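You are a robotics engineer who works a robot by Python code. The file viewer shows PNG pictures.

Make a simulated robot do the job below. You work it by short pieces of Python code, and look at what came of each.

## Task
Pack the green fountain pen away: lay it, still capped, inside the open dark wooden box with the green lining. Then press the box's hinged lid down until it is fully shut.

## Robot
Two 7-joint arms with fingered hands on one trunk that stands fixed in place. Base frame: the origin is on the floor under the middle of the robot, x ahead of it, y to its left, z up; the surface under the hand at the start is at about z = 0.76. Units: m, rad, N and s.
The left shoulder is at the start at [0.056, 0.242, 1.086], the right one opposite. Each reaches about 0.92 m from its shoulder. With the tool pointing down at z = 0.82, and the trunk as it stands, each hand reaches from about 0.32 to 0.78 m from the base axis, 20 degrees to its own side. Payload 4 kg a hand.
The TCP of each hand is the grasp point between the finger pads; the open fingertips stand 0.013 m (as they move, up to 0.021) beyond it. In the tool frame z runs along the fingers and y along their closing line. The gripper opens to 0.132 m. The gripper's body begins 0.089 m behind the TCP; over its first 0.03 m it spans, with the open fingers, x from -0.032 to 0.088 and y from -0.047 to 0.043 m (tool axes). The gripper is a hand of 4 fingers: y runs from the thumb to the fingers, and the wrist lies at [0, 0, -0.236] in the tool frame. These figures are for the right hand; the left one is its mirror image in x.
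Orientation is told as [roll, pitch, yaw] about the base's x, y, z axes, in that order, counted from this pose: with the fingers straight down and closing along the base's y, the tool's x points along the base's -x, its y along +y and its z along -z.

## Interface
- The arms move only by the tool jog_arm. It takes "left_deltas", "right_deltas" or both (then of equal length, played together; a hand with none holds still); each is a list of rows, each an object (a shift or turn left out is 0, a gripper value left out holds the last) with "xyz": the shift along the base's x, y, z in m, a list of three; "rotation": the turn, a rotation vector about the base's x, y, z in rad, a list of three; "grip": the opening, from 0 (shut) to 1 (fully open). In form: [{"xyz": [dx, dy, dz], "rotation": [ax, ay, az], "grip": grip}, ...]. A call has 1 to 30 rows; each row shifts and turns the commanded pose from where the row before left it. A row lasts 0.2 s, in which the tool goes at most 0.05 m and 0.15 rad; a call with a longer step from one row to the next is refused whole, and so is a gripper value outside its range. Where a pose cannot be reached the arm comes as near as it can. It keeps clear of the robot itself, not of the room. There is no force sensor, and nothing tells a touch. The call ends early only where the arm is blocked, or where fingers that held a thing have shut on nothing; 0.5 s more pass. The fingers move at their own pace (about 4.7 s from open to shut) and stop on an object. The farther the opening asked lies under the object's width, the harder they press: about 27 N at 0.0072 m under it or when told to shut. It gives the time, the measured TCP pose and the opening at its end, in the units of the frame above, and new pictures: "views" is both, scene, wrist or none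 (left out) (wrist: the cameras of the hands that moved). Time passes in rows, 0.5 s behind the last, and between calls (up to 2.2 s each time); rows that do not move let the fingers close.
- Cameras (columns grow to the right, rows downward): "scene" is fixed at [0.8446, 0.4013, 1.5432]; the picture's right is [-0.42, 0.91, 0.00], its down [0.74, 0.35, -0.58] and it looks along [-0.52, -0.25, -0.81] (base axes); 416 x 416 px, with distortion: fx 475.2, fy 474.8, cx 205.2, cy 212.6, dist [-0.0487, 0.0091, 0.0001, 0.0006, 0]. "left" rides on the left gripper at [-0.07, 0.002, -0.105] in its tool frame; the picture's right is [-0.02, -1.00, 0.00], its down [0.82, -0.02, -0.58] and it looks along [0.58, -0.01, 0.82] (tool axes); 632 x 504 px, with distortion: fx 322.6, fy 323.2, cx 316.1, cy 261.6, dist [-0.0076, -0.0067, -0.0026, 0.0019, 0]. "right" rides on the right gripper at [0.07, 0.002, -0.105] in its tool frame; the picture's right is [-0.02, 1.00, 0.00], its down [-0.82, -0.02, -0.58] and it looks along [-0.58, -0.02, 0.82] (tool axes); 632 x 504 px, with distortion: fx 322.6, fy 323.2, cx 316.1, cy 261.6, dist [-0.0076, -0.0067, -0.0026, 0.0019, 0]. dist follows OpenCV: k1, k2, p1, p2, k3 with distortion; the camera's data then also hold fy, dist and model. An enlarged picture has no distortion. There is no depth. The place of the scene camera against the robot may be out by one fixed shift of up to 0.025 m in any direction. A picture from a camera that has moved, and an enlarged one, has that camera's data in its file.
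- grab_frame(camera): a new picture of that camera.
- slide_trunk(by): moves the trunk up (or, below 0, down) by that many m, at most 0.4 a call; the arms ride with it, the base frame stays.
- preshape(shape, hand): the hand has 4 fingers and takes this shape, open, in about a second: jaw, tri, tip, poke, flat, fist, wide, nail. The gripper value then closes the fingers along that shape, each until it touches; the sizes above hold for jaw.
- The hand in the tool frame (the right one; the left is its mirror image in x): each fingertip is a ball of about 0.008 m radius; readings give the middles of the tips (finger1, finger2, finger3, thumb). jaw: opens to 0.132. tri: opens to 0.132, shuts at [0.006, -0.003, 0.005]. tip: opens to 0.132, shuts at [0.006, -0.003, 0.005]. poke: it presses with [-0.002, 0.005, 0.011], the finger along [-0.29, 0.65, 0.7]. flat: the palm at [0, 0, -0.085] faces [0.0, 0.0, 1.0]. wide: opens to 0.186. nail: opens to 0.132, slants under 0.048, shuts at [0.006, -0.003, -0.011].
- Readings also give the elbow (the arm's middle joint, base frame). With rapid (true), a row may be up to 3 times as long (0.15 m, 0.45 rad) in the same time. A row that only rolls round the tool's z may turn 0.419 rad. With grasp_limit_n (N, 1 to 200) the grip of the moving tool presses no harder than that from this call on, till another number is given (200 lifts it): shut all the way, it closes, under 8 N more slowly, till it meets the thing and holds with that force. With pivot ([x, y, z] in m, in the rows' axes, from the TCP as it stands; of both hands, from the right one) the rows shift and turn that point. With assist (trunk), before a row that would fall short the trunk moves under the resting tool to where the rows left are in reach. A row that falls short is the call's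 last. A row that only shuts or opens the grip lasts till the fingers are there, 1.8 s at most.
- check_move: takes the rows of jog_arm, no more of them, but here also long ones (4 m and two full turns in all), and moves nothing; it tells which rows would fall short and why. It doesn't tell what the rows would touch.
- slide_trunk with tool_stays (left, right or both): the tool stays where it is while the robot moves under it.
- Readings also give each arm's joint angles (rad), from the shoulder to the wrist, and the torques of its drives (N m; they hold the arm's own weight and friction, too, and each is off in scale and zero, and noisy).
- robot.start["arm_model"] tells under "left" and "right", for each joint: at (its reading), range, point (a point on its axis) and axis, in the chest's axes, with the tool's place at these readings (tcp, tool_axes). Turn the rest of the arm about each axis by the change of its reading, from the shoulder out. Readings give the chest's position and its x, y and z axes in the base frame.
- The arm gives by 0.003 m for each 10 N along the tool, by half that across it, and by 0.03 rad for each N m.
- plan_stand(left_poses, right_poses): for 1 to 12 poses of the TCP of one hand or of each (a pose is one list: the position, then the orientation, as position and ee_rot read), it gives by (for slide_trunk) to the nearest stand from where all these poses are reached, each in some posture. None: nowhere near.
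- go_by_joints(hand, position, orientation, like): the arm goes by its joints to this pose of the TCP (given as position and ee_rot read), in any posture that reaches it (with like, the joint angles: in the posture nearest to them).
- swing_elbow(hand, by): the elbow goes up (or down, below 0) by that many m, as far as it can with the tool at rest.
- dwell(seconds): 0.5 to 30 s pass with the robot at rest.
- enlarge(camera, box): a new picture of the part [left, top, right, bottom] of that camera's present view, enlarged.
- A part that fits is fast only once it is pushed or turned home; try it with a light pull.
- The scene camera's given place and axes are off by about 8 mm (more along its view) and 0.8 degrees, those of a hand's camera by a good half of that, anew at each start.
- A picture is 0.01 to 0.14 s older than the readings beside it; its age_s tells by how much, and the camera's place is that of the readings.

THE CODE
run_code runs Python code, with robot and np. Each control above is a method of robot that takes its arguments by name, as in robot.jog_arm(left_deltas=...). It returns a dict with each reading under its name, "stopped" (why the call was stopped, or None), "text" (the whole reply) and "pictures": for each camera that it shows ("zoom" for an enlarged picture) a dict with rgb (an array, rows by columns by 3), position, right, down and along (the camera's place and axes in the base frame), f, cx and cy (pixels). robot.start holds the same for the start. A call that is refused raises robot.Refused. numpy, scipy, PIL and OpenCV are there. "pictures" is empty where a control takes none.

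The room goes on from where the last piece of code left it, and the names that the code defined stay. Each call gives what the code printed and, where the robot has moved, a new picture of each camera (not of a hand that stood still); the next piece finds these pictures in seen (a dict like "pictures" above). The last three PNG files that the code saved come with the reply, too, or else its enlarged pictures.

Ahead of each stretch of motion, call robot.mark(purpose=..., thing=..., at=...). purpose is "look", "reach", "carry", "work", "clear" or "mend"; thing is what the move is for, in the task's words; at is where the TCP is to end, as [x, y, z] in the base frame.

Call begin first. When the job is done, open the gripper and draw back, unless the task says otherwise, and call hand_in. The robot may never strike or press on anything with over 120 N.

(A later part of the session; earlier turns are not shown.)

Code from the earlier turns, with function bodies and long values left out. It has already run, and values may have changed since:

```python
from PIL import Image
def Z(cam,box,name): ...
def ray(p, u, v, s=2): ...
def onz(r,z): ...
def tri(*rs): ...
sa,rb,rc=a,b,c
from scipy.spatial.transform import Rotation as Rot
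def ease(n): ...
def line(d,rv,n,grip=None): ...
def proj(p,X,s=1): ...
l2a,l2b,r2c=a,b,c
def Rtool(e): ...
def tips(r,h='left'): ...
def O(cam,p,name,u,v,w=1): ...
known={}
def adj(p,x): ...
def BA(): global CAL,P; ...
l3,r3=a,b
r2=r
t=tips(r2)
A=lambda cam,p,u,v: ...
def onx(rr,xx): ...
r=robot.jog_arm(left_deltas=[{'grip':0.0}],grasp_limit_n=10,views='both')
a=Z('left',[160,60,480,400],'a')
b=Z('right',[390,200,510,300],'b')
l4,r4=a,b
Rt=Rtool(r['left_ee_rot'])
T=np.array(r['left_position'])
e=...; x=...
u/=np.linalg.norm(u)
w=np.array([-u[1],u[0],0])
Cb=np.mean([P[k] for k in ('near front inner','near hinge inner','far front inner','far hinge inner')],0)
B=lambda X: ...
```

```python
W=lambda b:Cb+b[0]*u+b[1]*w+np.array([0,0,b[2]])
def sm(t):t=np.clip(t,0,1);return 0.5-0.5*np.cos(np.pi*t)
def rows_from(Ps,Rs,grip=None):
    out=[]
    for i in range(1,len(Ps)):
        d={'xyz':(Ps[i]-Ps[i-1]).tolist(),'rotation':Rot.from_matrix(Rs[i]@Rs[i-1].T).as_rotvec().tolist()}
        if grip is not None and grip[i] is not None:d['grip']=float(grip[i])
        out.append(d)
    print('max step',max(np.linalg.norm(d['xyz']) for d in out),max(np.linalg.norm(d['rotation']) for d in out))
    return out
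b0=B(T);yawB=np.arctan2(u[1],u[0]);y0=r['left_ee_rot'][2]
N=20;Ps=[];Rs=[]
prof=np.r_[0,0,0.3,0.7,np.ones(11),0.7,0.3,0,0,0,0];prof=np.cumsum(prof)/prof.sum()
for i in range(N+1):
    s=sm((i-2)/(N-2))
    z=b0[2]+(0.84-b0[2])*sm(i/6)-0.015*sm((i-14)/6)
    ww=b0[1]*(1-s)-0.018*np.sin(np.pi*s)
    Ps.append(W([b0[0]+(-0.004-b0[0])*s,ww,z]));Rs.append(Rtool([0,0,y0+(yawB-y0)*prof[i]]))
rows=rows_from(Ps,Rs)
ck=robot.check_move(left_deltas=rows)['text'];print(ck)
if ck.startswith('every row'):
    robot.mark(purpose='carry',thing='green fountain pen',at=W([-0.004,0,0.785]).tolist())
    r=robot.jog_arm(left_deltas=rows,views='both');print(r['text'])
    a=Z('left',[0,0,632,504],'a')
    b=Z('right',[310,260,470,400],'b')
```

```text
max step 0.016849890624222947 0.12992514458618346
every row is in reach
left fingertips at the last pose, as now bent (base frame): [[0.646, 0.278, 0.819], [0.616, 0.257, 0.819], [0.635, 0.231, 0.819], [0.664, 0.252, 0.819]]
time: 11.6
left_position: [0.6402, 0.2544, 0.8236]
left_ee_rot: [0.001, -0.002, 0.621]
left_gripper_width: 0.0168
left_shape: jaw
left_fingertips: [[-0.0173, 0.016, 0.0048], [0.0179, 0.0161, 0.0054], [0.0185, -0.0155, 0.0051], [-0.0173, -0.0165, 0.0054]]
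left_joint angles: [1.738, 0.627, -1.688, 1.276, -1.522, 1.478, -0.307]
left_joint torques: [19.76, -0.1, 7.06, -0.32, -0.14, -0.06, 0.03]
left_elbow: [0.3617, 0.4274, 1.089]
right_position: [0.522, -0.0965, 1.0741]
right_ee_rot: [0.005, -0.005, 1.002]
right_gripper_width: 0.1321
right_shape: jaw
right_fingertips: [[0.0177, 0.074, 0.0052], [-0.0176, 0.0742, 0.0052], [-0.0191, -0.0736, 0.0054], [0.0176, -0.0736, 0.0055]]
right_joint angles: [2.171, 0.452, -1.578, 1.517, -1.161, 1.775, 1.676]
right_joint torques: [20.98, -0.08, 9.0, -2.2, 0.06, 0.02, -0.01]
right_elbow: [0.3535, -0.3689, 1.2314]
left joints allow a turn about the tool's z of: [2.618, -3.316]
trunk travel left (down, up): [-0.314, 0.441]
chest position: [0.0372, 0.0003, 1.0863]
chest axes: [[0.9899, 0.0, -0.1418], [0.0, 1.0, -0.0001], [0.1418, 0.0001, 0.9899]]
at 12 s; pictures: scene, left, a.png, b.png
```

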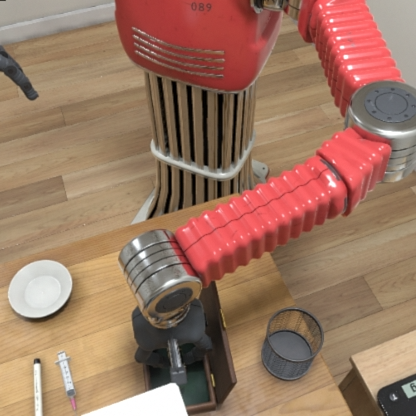

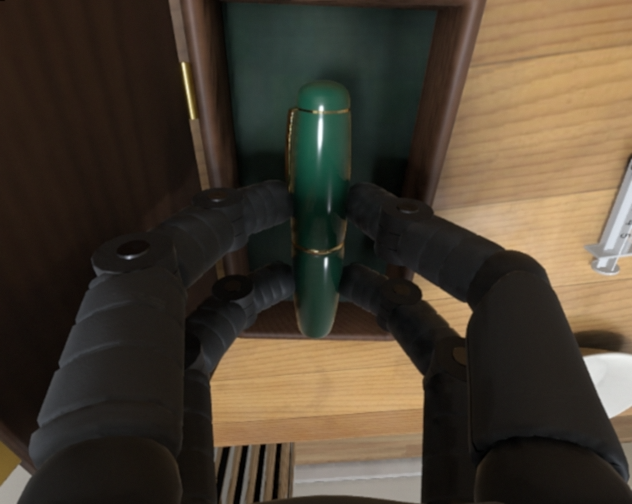

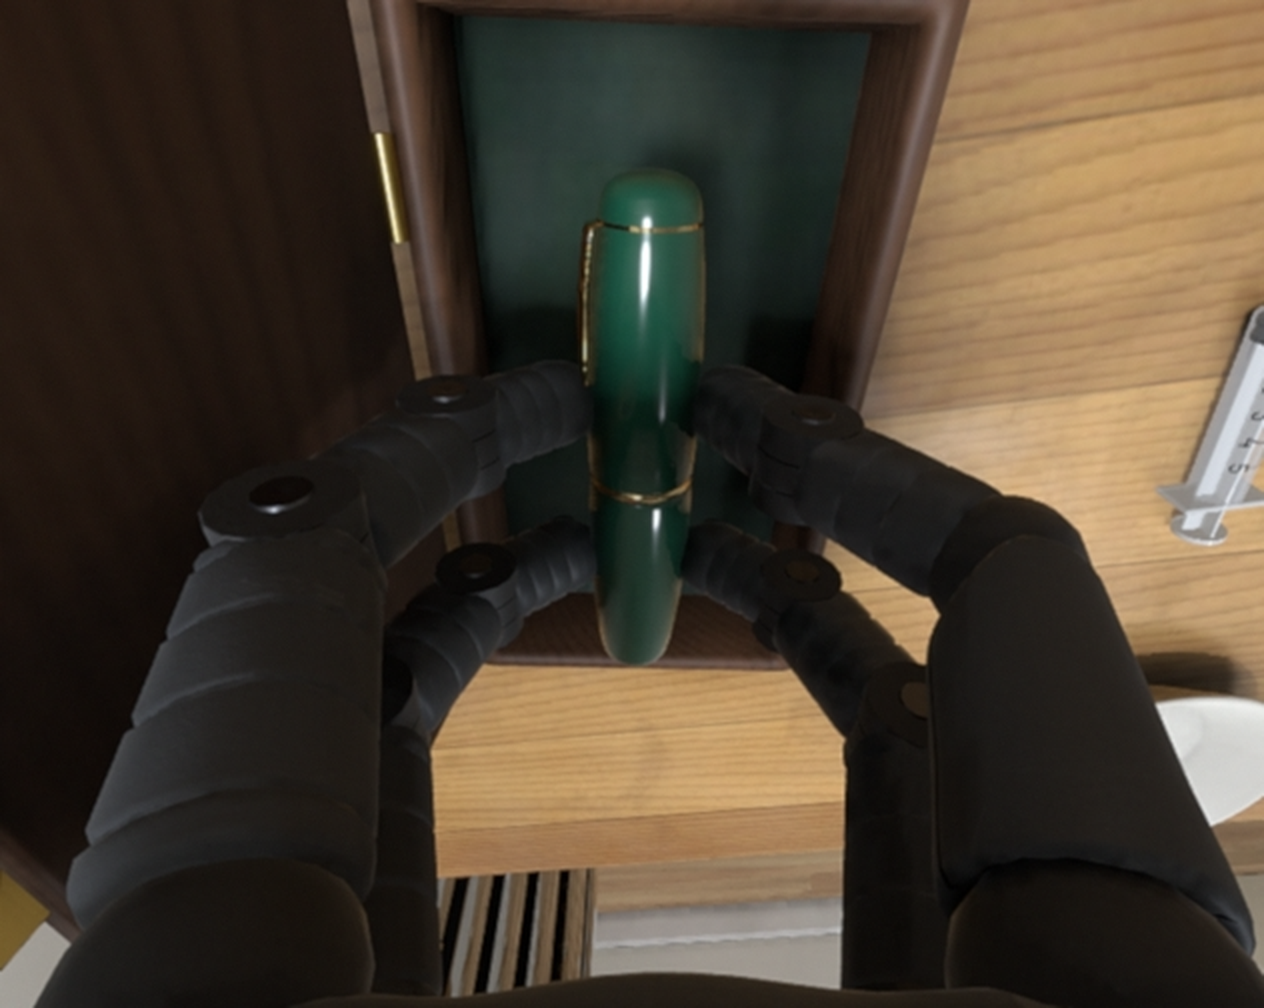

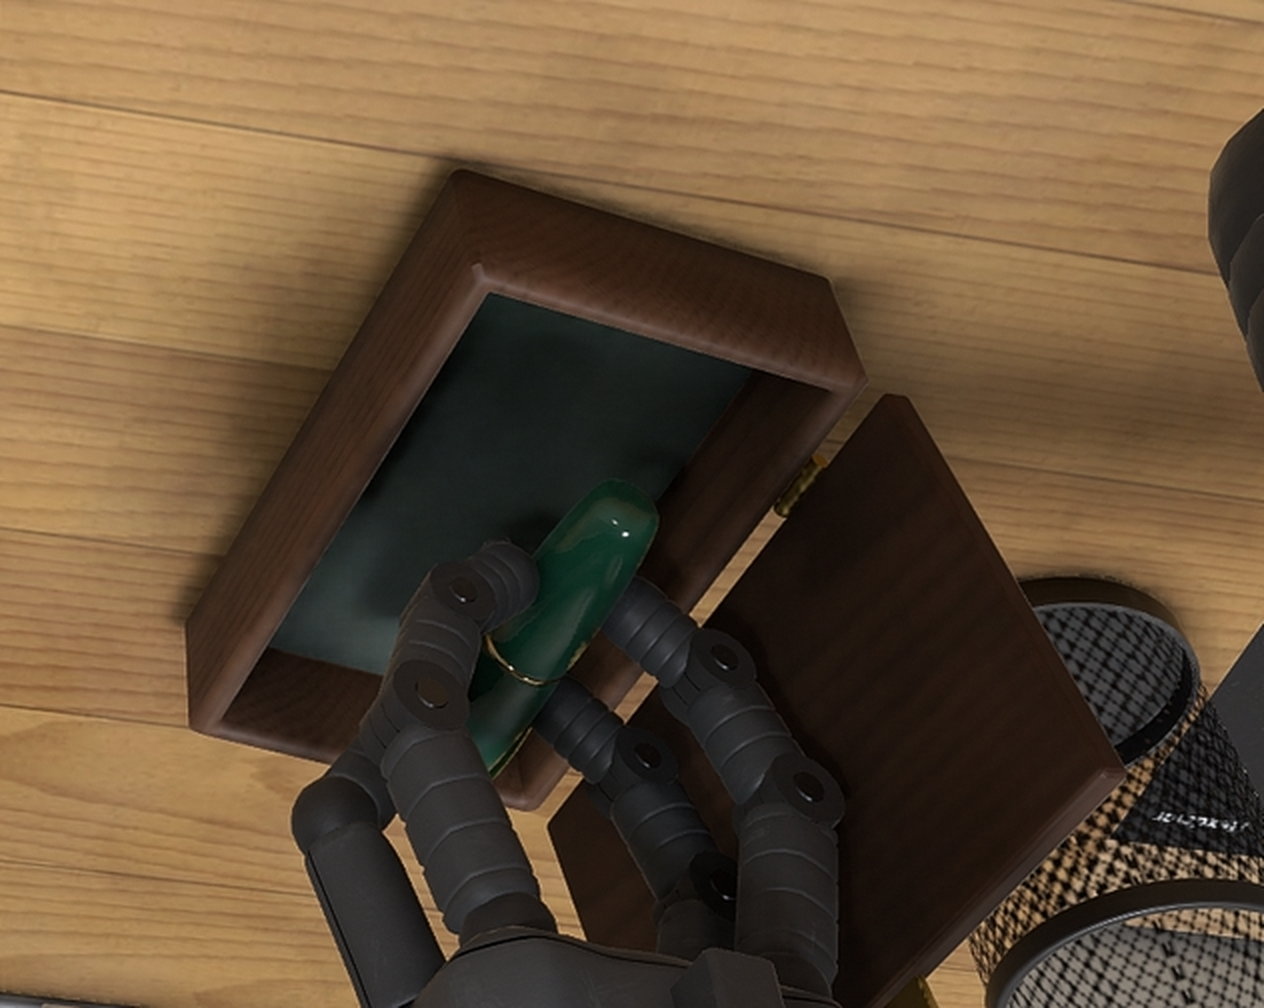

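```python
l5,r5=a,b
O('l',l5,'hinge2 far',382,134);O('l',l5,'hinge2 near',401,242);O('l',l5,'far hinge floor',456,16);O('l',l5,'far front inner',921,24,.5)
O('r',r5,'near front inner',489,291);O('r',r5,'near front outer top',476,264);O('r',r5,'hinge1 near',822,460);O('r',r5,'hinge1 far',781,512);O('r',r5,'far front inner',220,722)
O('r',r5,'lid top near inner',1106,771);O('r',r5,'lid top near outer',1126,776)
BA()
print('tcp',B(np.array(r['left_position'])))
zf=P['far hinge floor'][2]
for p in ((456,16),(490,370),(870,34),(805,390),(640,592)):print('floor',B(onz(A('l',l5,*p),zf)))
for p in ((368,0),(432,375),(969,0),(865,410),(640,667)):print('outer',B(onz(A('l',l5,*p),0.792)))
for k in P:print(k,B(P[k]))
```

```text
{'s': array([ 0.0021,  0.008 ,  0.0186, -0.006 , -0.0007,  0.005 ]), 'r': array([-0.0008, -0.0074, -0.0007,  0.0029,  0.0022,  0.0041]), 'l': array([-0.0024, -0.0006, -0.0009, -0.01  ,  0.0085, -0.0048])} 0.5785374836366242
near front outer top [0.6014 0.1653 0.794 ]
near hinge outer top [0.5452 0.2457 0.7952]
near front inner [0.6027 0.1734 0.795 ]
near hinge inner [0.5522 0.2428 0.797 ]
hinge1 near [0.5634 0.2612 0.7972]
hinge1 far [0.5787 0.2713 0.7981]
hinge2 near [0.6458 0.3197 0.7978]
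lid top near inner [0.5318 0.2619 0.8953]
lid top near outer [0.5285 0.2667 0.8943]
clasp near base [0.5877 0.3047 0.8968]
lid far inner [0.6705 0.3599 0.8959]
lid far outer [0.6674 0.3645 0.8962]
ring [0.4742 0.1553 0.774 ]
ring2 [0.4978 0.1132 0.7724]
clip [0.4938 0.143  0.7742]
end [0.4486 0.2019 0.7728]
near front bottom [0.6021 0.1654 0.7599]
hinge2 far [0.6609 0.3298 0.7992]
far front inner [0.7301 0.2651 0.7943]
far hinge inner [0.682  0.3368 0.7923]
far hinge floor [0.6808 0.3332 0.7705]
tcp [-0.0035  0.0002  0.8236]
floor [0.0752 0.0409 0.7705]
floor [0.0015 0.0417 0.7705]
floor [ 0.0754 -0.0416  0.7705]
floor [-0.0012 -0.0435  0.7705]
floor [-0.0769 -0.0015  0.7705]
outer [0.0758 0.0506 0.792 ]
outer [0.0089 0.0502 0.792 ]
outer [ 0.0796 -0.0508  0.792 ]
outer [ 0.0036 -0.0523  0.792 ]
outer [-0.0902 -0.0018  0.792 ]
near front outer top [-0.0868 -0.0501  0.794 ]
near hinge outer top [-0.0861  0.048   0.7952]
near front inner [-0.081  -0.0442  0.795 ]
near hinge inner [-0.082   0.0416  0.797 ]
hinge1 near [-0.0622  0.0501  0.7972]
hinge1 far [-0.0439  0.0495  0.7981]
hinge2 near [0.0389 0.0501 0.7978]
lid top near inner [-0.0876  0.069   0.8953]
lid top near outer [-0.0875  0.0748  0.8943]
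clasp near base [-0.0172  0.0716  0.8968]
lid far inner [0.0823 0.0687 0.8959]
lid far outer [0.0823 0.0742 0.8962]
ring [-0.1963  0.0154  0.774 ]
ring2 [-0.2014 -0.0326  0.7724]
clip [-0.1874 -0.006   0.7742]
end [-0.1902  0.0682  0.7728]
near front bottom [-0.0861 -0.0504  0.7599]
hinge2 far [0.0571 0.0497 0.7992]
far front inner [ 0.076  -0.0431  0.7943]
far hinge inner [0.0783 0.0432 0.7923]
far hinge floor [0.0752 0.0409 0.7705]
at 12 s; pictures: none, as the robot has not moved
```

```python
cur=np.array(r['left_position']);tgt=W([-0.0035,-0.0009,0.7858])
robot.mark(purpose='carry',thing='green fountain pen',at=tgt.tolist())
r=robot.jog_arm(left_deltas=line(tgt-cur,[0,0,0],6),views='both');print(r['text']);print(B(np.array(r['left_position'])))
a=Z('left',[100,20,540,380],'a')
b=Z('right',[320,275,440,385],'b')
```

```text
time: 13.1
left_position: [0.6415, 0.2546, 0.7863]
left_ee_rot: [-0.001, -0.001, 0.617]
left_gripper_width: 0.0168
left_shape: jaw
left_fingertips: [[-0.0173, 0.016, 0.0048], [0.0179, 0.0161, 0.0054], [0.0185, -0.0155, 0.0051], [-0.0173, -0.0165, 0.0054]]
left_joint angles: [1.681, 0.616, -1.7, 1.258, -1.552, 1.421, -0.311]
left_joint torques: [20.08, 0.16, 6.38, -0.28, -0.15, 0.35, 0.0]
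left_elbow: [0.3641, 0.4214, 1.0759]
right_position: [0.5219, -0.0965, 1.0742]
right_ee_rot: [0.005, -0.005, 1.002]
right_gripper_width: 0.1321
right_shape: jaw
right_fingertips: [[0.0177, 0.074, 0.0052], [-0.0176, 0.0742, 0.0052], [-0.0191, -0.0736, 0.0054], [0.0176, -0.0736, 0.0055]]
right_joint angles: [2.171, 0.452, -1.578, 1.517, -1.161, 1.775, 1.676]
right_joint torques: [21.12, 0.48, 8.75, -2.15, -0.1, 0.01, -0.04]
right_elbow: [0.3535, -0.3689, 1.2314]
left joints allow a turn about the tool's z of: [2.618, -3.316]
trunk travel left (down, up): [-0.314, 0.441]
chest position: [0.0372, 0.0002, 1.0864]
chest axes: [[0.9899, 0.0, -0.1417], [0.0, 1.0, 0.0], [0.1417, 0.0, 0.9899]]
[-0.0023 -0.0004  0.7863]
at 13 s; pictures: scene, left, a.png, b.png
```

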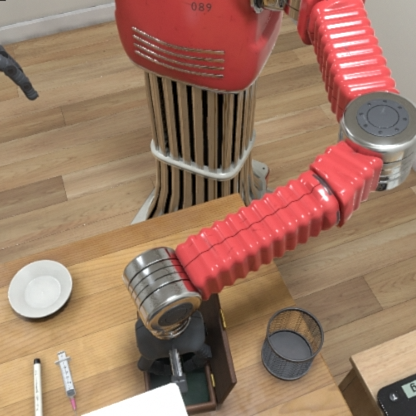

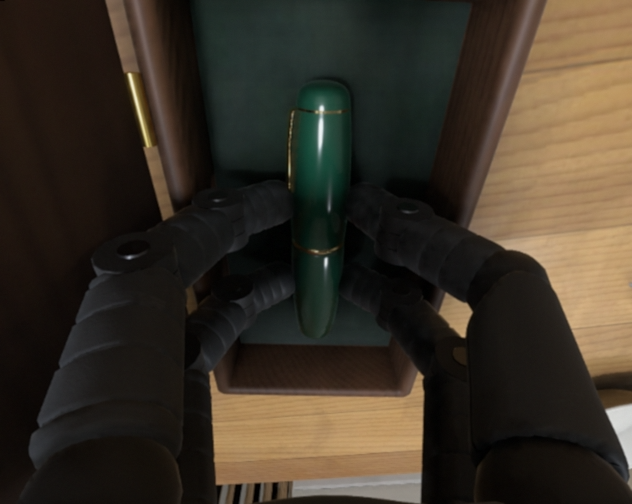

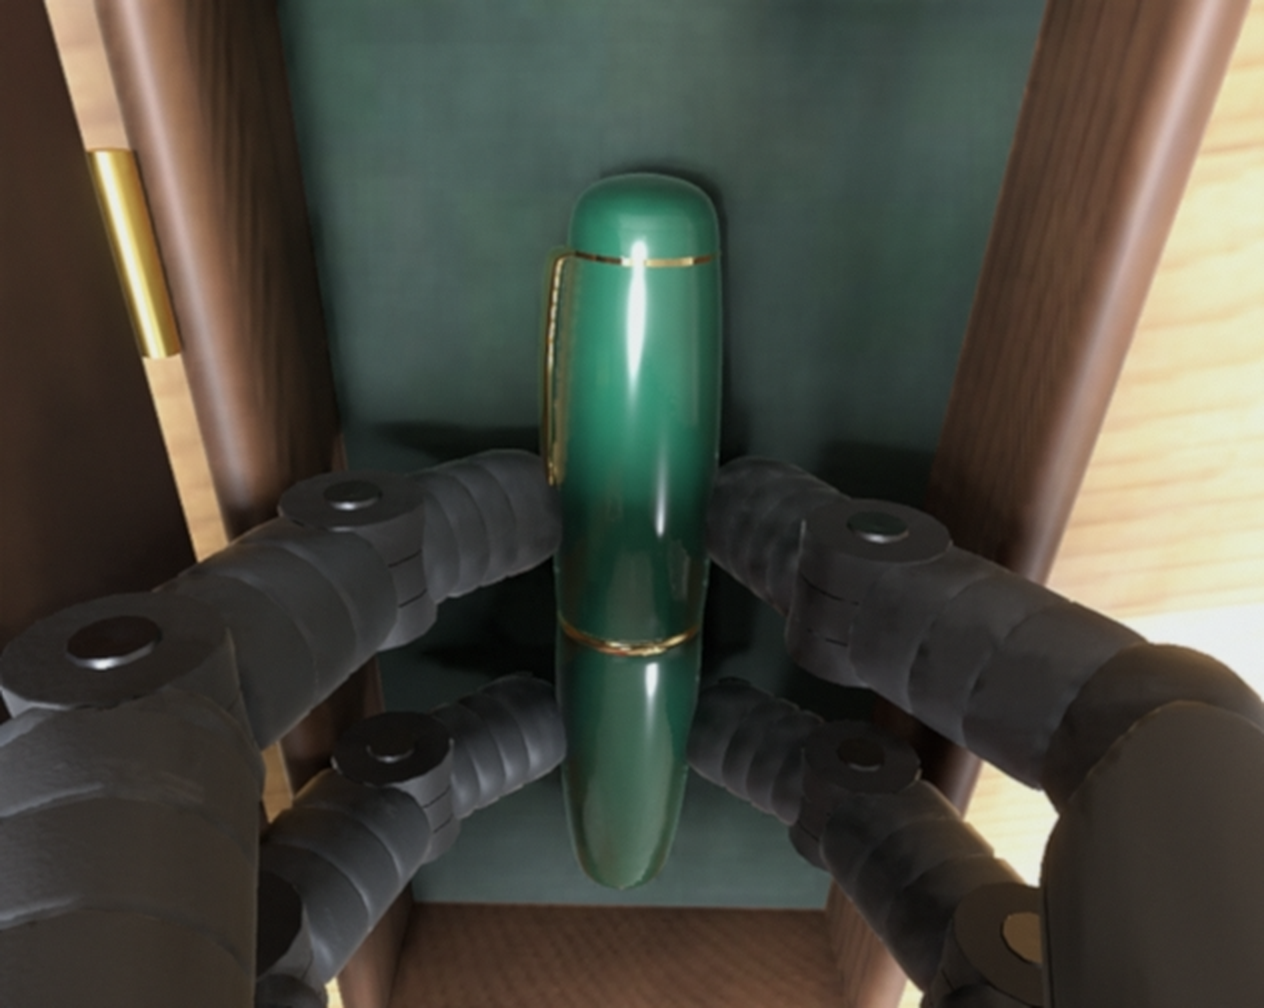

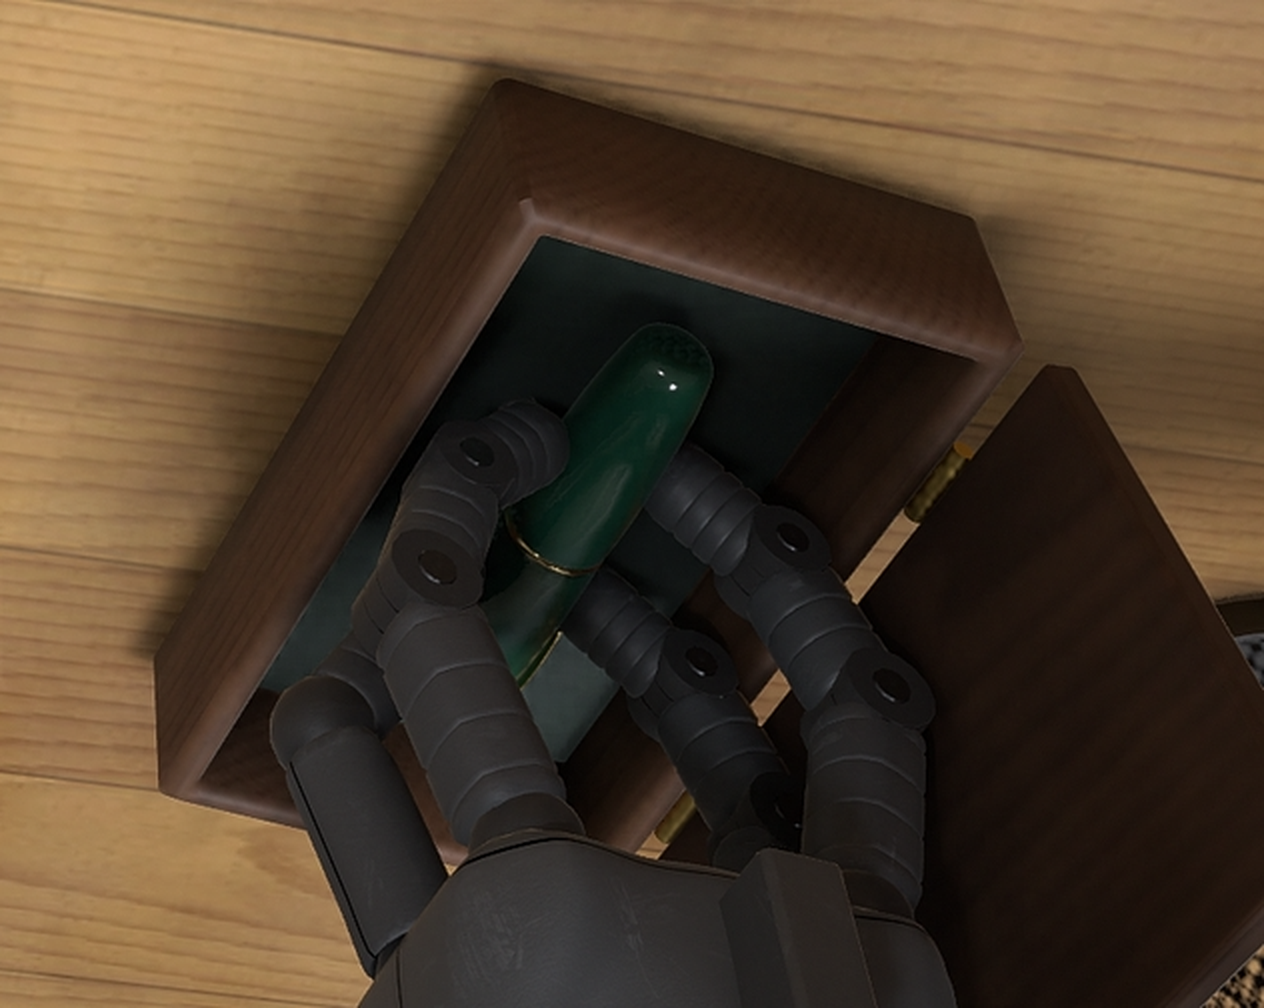

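```python
cur=np.array(r['left_position']);tgt=W([-0.002,0.006,0.905])
N=8
Ps=[cur+(tgt-cur)*np.array([sm((i-4)/4),sm((i-4)/4),sm(i/N)]) for i in range(N+1)]
rows=[{'grip':0.178},{'xyz':[0,0,0]}]+rows_from(Ps,[np.eye(3)]*(N+1))
robot.mark(purpose='clear',thing='green fountain pen',at=tgt.tolist())
r=robot.jog_arm(left_deltas=rows,views='both');print(r['text']);print(B(np.array(r['left_position'])))
a=Z('left',[0,0,632,504],'a')
b=Z('right',[310,260,510,440],'b')
c=Z('scene',[120,230,340,416],'c')
```

```text
max step 0.022731862509085987 0.0
time: 16.5
left_position: [0.6367, 0.2584, 0.9048]
left_ee_rot: [-0.001, -0.001, 0.619]
left_gripper_width: 0.0251
left_shape: jaw
left_fingertips: [[-0.0185, 0.0202, 0.0045], [0.0171, 0.0203, 0.0053], [0.0173, -0.0206, 0.0051], [-0.0183, -0.0187, 0.0052]]
left_joint angles: [1.862, 0.637, -1.662, 1.279, -1.457, 1.604, -0.312]
left_joint torques: [19.3, -1.4, 6.97, -1.04, -0.09, 0.08, -0.03]
left_elbow: [0.3578, 0.429, 1.1298]
right_position: [0.522, -0.0965, 1.074]
right_ee_rot: [0.005, -0.005, 1.002]
right_gripper_width: 0.1321
right_shape: jaw
right_fingertips: [[0.0177, 0.074, 0.0052], [-0.0176, 0.0742, 0.0052], [-0.0191, -0.0736, 0.0054], [0.0176, -0.0736, 0.0055]]
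right_joint angles: [2.169, 0.452, -1.58, 1.517, -1.162, 1.773, 1.676]
right_joint torques: [21.3, 0.48, 8.43, -2.47, -0.07, 0.03, -0.06]
right_elbow: [0.3535, -0.3689, 1.2314]
left joints allow a turn about the tool's z of: [2.618, -3.316]
trunk travel left (down, up): [-0.314, 0.441]
chest position: [0.0385, 0.0003, 1.0894]
chest axes: [[0.99, -0.0001, -0.1411], [0.0001, 1.0, 0.0], [0.1411, 0.0, 0.99]]
[-0.004   0.0054  0.9048]
at 17 s; pictures: scene, left, a.png, b.png, c.png
```

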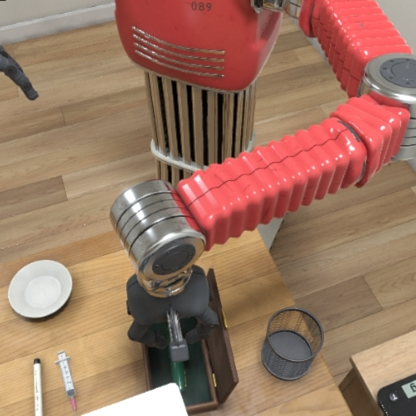

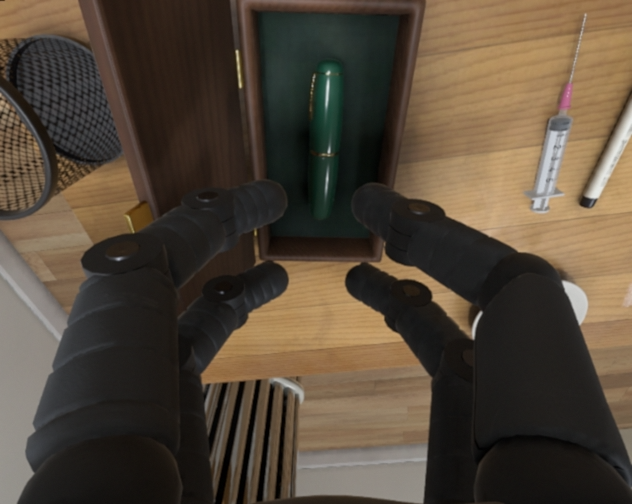

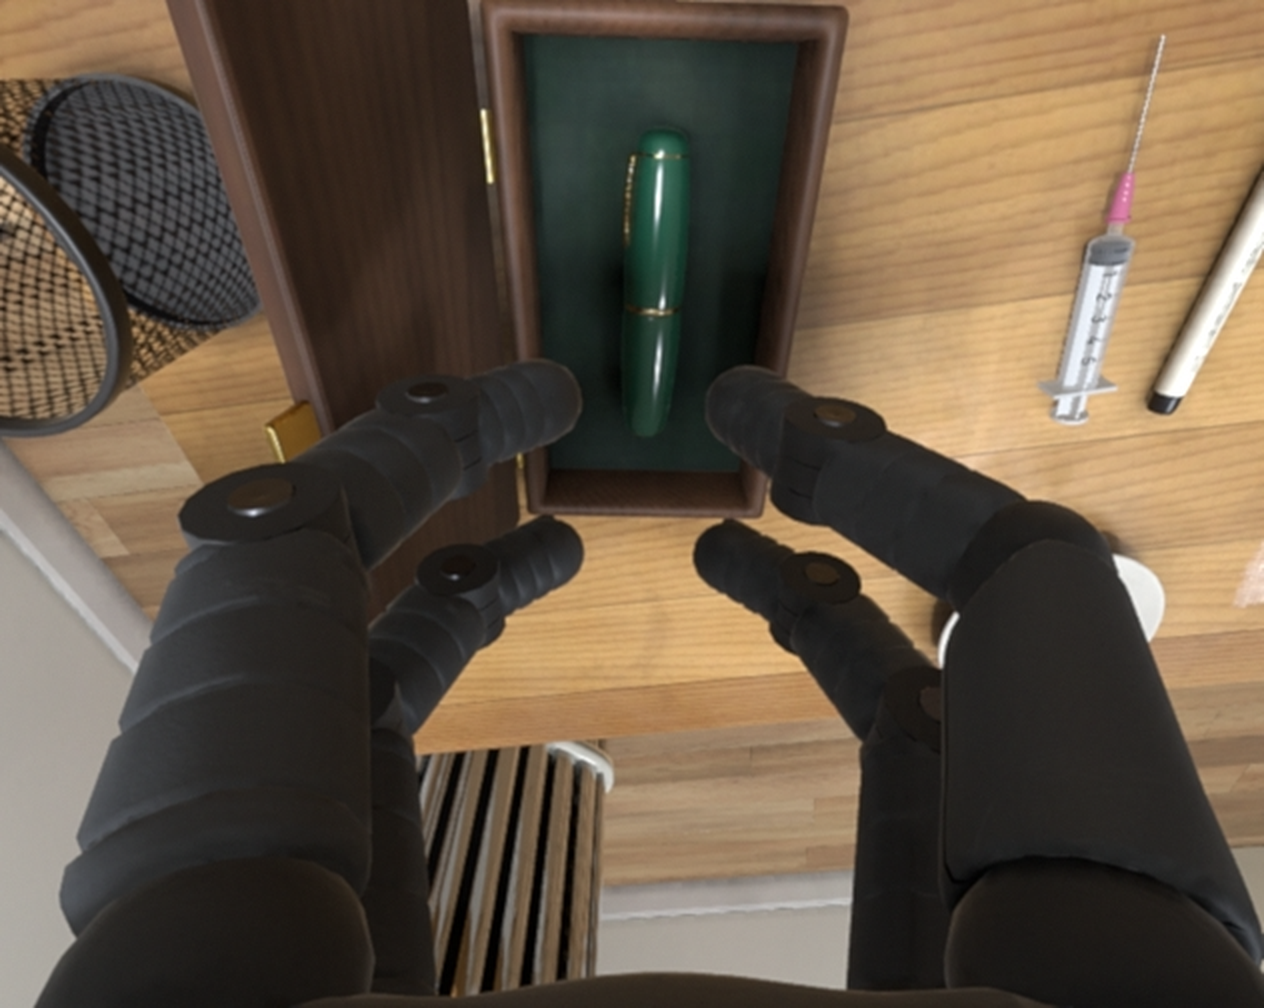

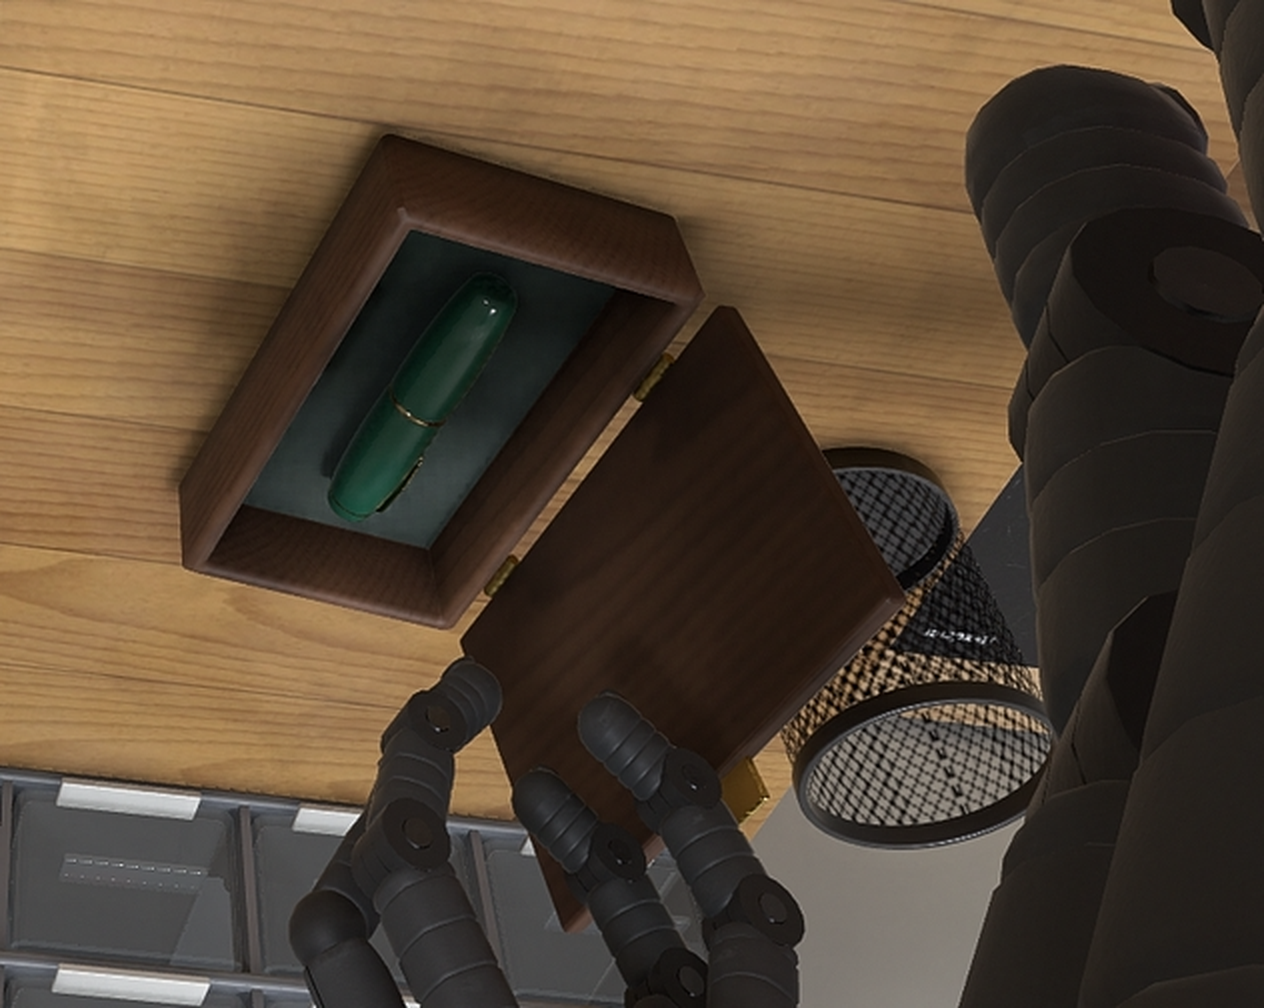

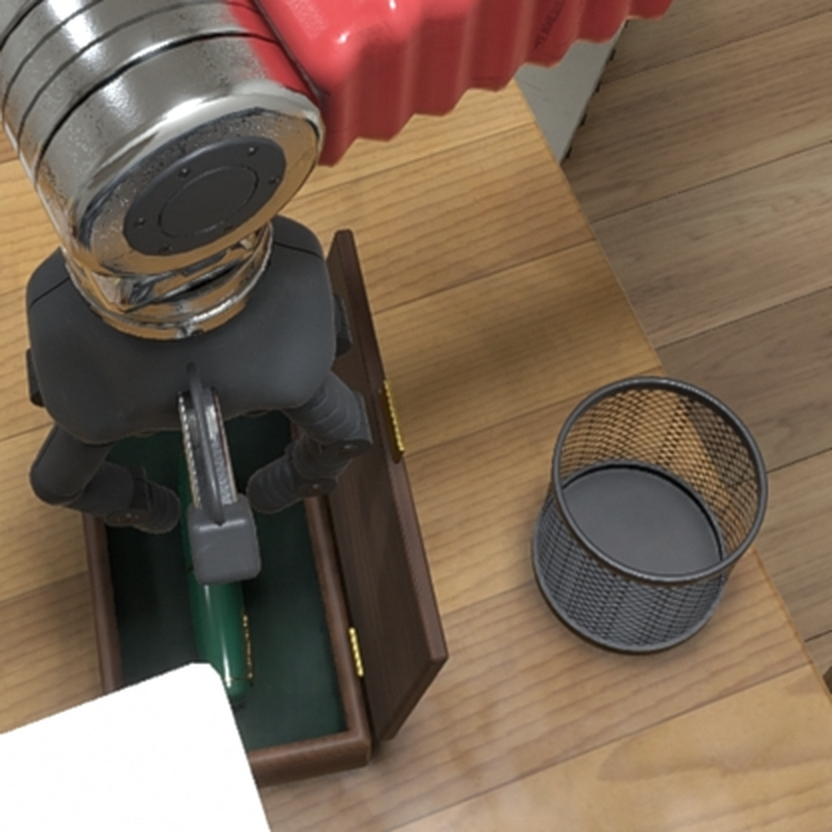

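```python
l6,r6,s6=a,b,c
for n,rs in {'h2 far':[A('l',l6,485,110),A('r',r6,489,593),A('s',s6,361,675)],
 'h2 near':[A('l',l6,491,182),A('r',r6,514,559),A('s',s6,352,629)],
 'far front inner':[A('l',l6,826,28),A('r',r6,207,561)],
 'near front outer':[A('l',l6,760,518),A('r',r6,402,209)],
 'lid near inner':[A('r',r6,892,595),A('s',s6,336,232)],
 'lid near outer':[A('r',r6,907,599),A('s',s6,351,230)],
 'lid far inner':[A('r',r6,564,928),A('s',s6,433,661)],
 'clasp far tip':[A('l',l6,266,426),A('s',s6,402,451)],
 'clasp far base':[A('l',l6,308,403),A('s',s6,395,461)],
 'clasp near tip':[A('r',r6,768,796),A('s',s6,386,381)],
 'ring':[A('l',l6,653,308),A('r',r6,418,411)],
 'floor':[A('l',l6,523,34),A('r',r6,430,550)]}.items():
    x,e=tri(*rs);print(n,B(x),e)
for z in(0.85,0.86):print('cup',B(onz(A('s',s6,553,480),z)),B(onz(A('l',l6,132,335),z)))
print('h1',B(onz(A('r',r6,670,357),0.797)),B(onz(A('r',r6,639,398),0.797)),B(onz(A('l',l6,520,460),0.797)))
print('lid edge',[B(onz(A('l',l6,*p),0.896)) for p in ((172,0),(203,0),(294,402),(322,402))])
print('lid bottom inner',[B(onz(A('l',l6,*p),0.797)) for p in ((468,0),(519,520))])
```

```text
h2 far [0.0559 0.0521 0.7965] [0.001, 0.0007, 0.0009]
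h2 near [0.0375 0.0521 0.7961] [0.0009, 0.0005, 0.0008]
far front inner [ 0.0768 -0.0424  0.794 ] [0.0011, 0.0011]
near front outer [-0.0878 -0.0498  0.7943] [0.0005, 0.0005]
lid near inner [-0.0891  0.0699  0.894 ] [0.0007, 0.0007]
lid near outer [-0.0887  0.0756  0.8936] [0.0001, 0.0001]
lid far inner [0.0817 0.0715 0.894 ] [0.0003, 0.0003]
clasp far tip [0.0106 0.0749 0.9072] [0.0001, 0.0001]
clasp far base [0.0091 0.073  0.8942] [0.0, 0.0]
clasp near tip [-0.0175  0.0752  0.9064] [0.0005, 0.0005]
ring [-0.0035 -0.0005  0.7828] [0.0002, 0.0002]
floor [0.0736 0.0436 0.7686] [0.0006, 0.0006]
cup [0.0115 0.1371 0.85  ] [0.0053 0.1378 0.85  ]
cup [0.015  0.1352 0.86  ] [0.0091 0.1298 0.86  ]
h1 [-0.0642  0.051   0.797 ] [-0.0453  0.0514  0.797 ] [-0.0605  0.0497  0.797 ]
lid edge [array([0.0718, 0.0744, 0.896 ]), array([0.0719, 0.07  , 0.896 ]), array([0.0101, 0.0748, 0.896 ]), array([0.0103, 0.0692, 0.896 ])]
lid bottom inner [array([0.0795, 0.0531, 0.797 ]), array([-0.0899,  0.0523,  0.797 ])]
at 17 s; pictures: none, as the robot has not moved
```

```python
cur=np.array(r['left_position']);U=-0.0035;wh,zh=0.0515,0.796
way=[(0.008,0.911),(0.016,0.921),(0.030,0.928),(0.047,0.930),(0.062,0.929),(0.071,0.922),(0.073,0.909),(0.072,0.895),(0.069,0.886),(0.065,0.8835)]
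def arc(th,rho=0.086,n=0.015,half=0.022):
    th=np.radians(th);return (wh-rho*np.cos(th)+n*np.sin(th)-half,zh+rho*np.sin(th)+n*np.cos(th)+0.005)
Ps=[cur]+[W([U,*p]) for p in way]
rows1=rows_from(Ps,[np.eye(3)]*len(Ps),[0.215]*len(Ps))
Ps2=[Ps[-1]]+[W([U,*arc(t)]) for t in (101,97,92,87,82,78,75)]
rows2=rows_from(Ps2,[np.eye(3)]*len(Ps2))
ck=robot.check_move(left_deltas=rows1+rows2)['text'];print(ck)
if ck.startswith('every row'):
    robot.mark(purpose='reach',thing="box's hinged lid",at=Ps[-1].tolist())
    r=robot.jog_arm(left_deltas=rows1,views='wrist');print(r['stopped'],B(np.array(r['left_position'])),r['left_gripper_width'])
    Image.fromarray(r['pictures']['left']['rgb']).save('c.png')
    if r['stopped'] is None and np.linalg.norm(np.array(r['left_position'])-Ps[-1])<0.004:
        robot.mark(purpose='work',thing="box's hinged lid",at=W([U,*arc(0)]).tolist())
        r=robot.jog_arm(left_deltas=rows2,views='both');print(r['text']);print(B(np.array(r['left_position'])),arc(75))
    b=Z('right',[310,260,510,440],'b')
```

```text
max step 0.017117242768623666 0.0
max step 0.007615800134300704 0.0
every row is in reach
left fingertips at the last pose, as now bent (base frame): [[0.631, 0.299, 0.883], [0.602, 0.278, 0.883], [0.625, 0.246, 0.883], [0.654, 0.268, 0.883]]
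None [-0.0025  0.0631  0.884 ] 0.0298
time: 20.7
left_position: [0.628, 0.2718, 0.8888]
left_ee_rot: [0.002, 0.0, 0.619]
left_gripper_width: 0.0298
left_shape: jaw
left_fingertips: [[-0.0178, 0.022, 0.0047], [0.0178, 0.0214, 0.005], [0.0182, -0.0219, 0.0054], [-0.018, -0.0225, 0.0046]]
left_joint angles: [1.827, 0.686, -1.649, 1.33, -1.484, 1.588, -0.311]
left_joint torques: [19.97, -0.78, 7.21, -0.27, -0.06, 0.08, -0.02]
left_elbow: [0.3474, 0.4418, 1.1177]
right_position: [0.5221, -0.0966, 1.074]
right_ee_rot: [0.005, -0.005, 1.002]
right_gripper_width: 0.1321
right_shape: jaw
right_fingertips: [[0.0177, 0.074, 0.0052], [-0.0176, 0.0742, 0.0052], [-0.0191, -0.0736, 0.0054], [0.0176, -0.0736, 0.0055]]
right_joint angles: [2.169, 0.452, -1.58, 1.517, -1.162, 1.773, 1.676]
right_joint torques: [20.87, 0.21, 8.78, -2.61, 0.0, 0.04, -0.08]
right_elbow: [0.3535, -0.3689, 1.2314]
left joints allow a turn about the tool's z of: [2.618, -3.316]
trunk travel left (down, up): [-0.314, 0.441]
chest position: [0.0385, 0.0002, 1.0894]
chest axes: [[0.99, 0.0, -0.1411], [0.0, 1.0, 0.0001], [0.1411, -0.0001, 0.99]]
[-0.0034  0.0214  0.8888] (np.float64(0.021730449515519244), np.float64(0.8879519067373978))
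at 21 s; pictures: scene, left, c.png, b.png
```

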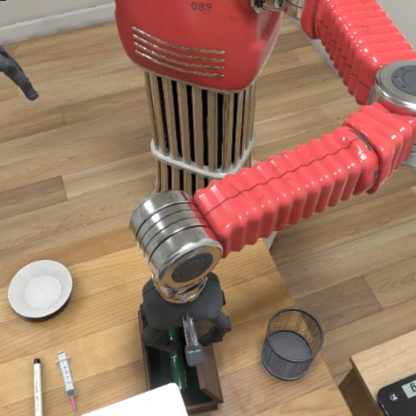

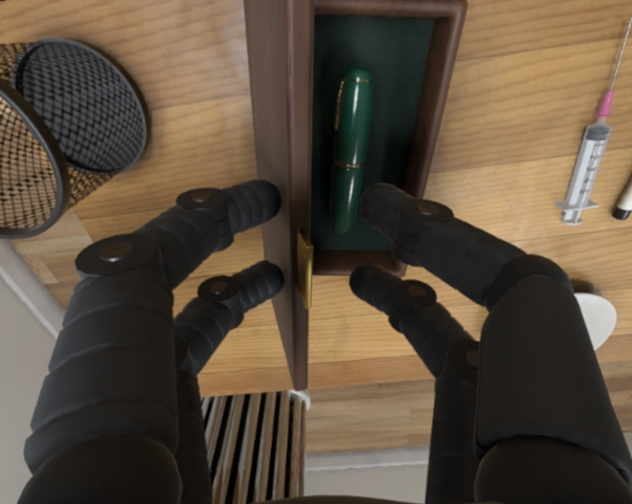

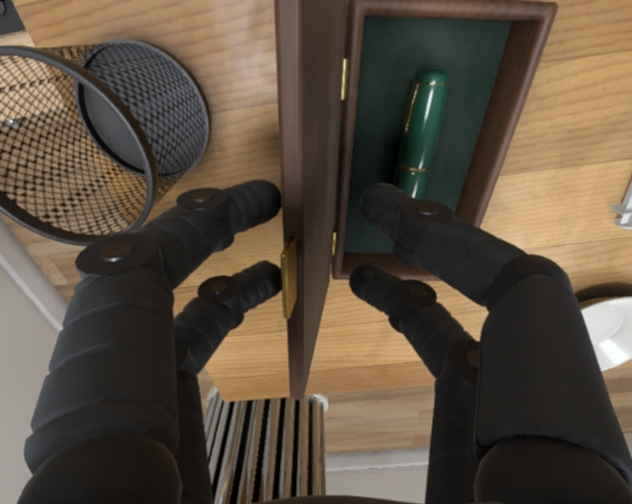

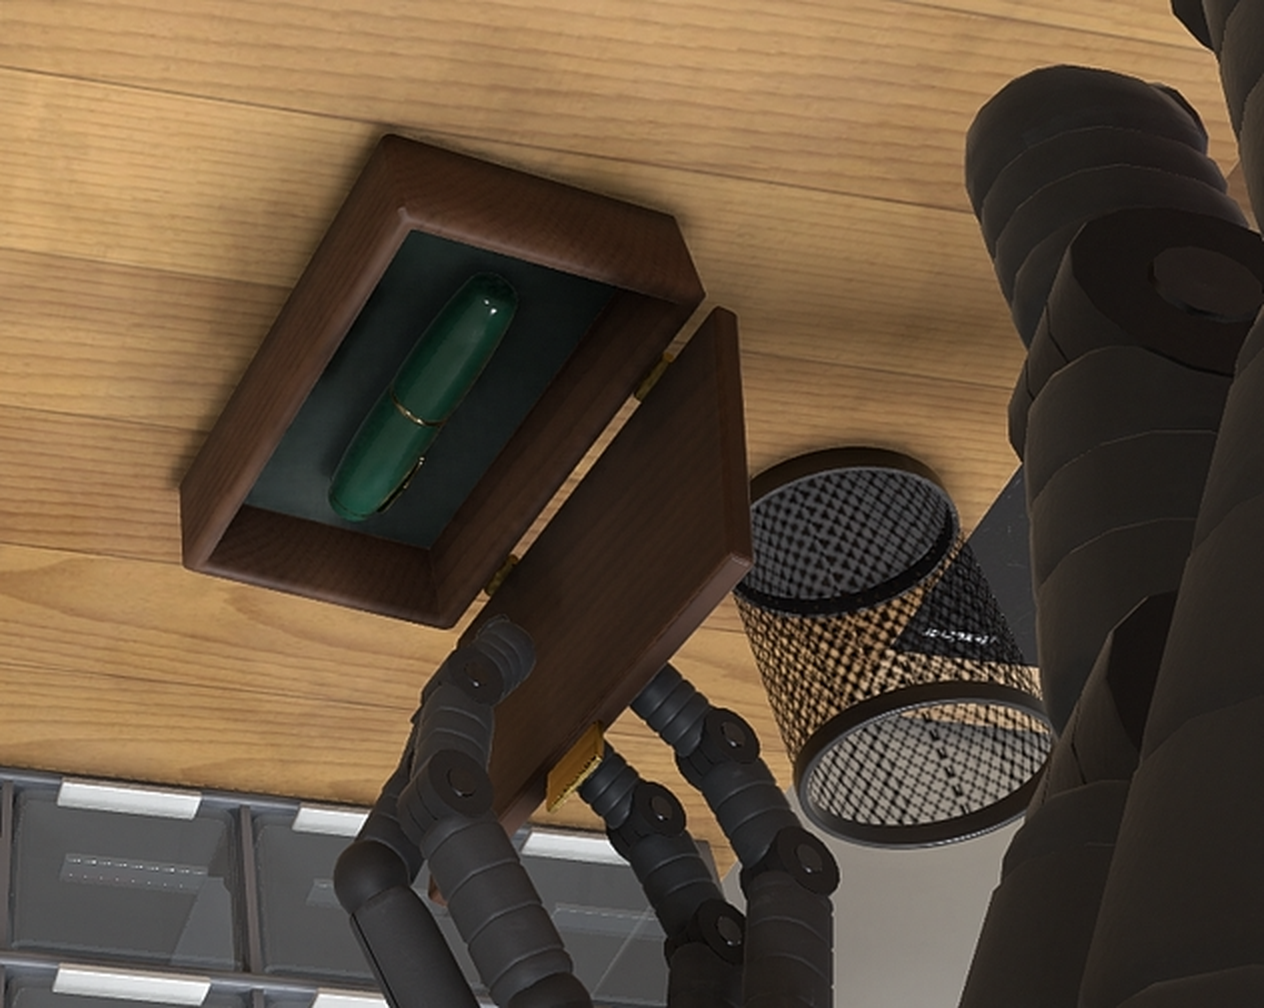

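```python
cur=np.array(r['left_position'])
N=16
Ps=[cur]+[W([U,*arc(75-76*s)]) for s in ease(N)[1:]]
rows=rows_from(Ps,[np.eye(3)]*len(Ps))
robot.mark(purpose='work',thing="box's hinged lid",at=Ps[-1].tolist())
r=robot.jog_arm(left_deltas=rows,views='both');print(r['text']);print(B(np.array(r['left_position'])),B(Ps[-1]))
a=Z('left',[0,0,632,504],'a')
b=Z('right',[320,275,440,385],'b')
c=Z('scene',[125,285,245,416],'c')
```

```text
max step 0.011287549853457304 0.0
time: 24.1
left_position: [0.6742, 0.2087, 0.8175]
left_ee_rot: [0.004, -0.004, 0.619]
left_gripper_width: 0.0304
left_shape: jaw
left_fingertips: [[-0.0178, 0.022, 0.0047], [0.0178, 0.0214, 0.005], [0.0182, -0.0219, 0.0054], [-0.018, -0.0225, 0.0046]]
left_joint angles: [1.707, 0.449, -1.665, 1.056, -1.531, 1.487, -0.344]
left_joint torques: [18.01, -0.9, 4.75, 0.13, 0.1, -0.44, 0.04]
left_elbow: [0.3875, 0.3661, 1.0816]
right_position: [0.5215, -0.0966, 1.0746]
right_ee_rot: [0.003, -0.005, 1.002]
right_gripper_width: 0.1321
right_shape: jaw
right_fingertips: [[0.0177, 0.074, 0.0052], [-0.0176, 0.0742, 0.0052], [-0.0191, -0.0736, 0.0054], [0.0176, -0.0736, 0.0055]]
right_joint angles: [2.169, 0.452, -1.58, 1.517, -1.162, 1.773, 1.676]
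right_joint torques: [20.74, 0.23, 8.23, -2.39, -0.1, 0.1, -0.07]
right_elbow: [0.3535, -0.3689, 1.2314]
left joints allow a turn about the tool's z of: [2.618, -3.316]
trunk travel left (down, up): [-0.314, 0.441]
chest position: [0.0374, -0.0004, 1.0883]
chest axes: [[0.9901, 0.0, -0.1403], [0.0, 1.0, 0.0001], [0.1403, -0.0001, 0.9901]]
[-0.0022 -0.0568  0.8175] [-0.0035 -0.0567  0.8145]
at 24 s; pictures: scene, left, a.png, b.png, c.png
```

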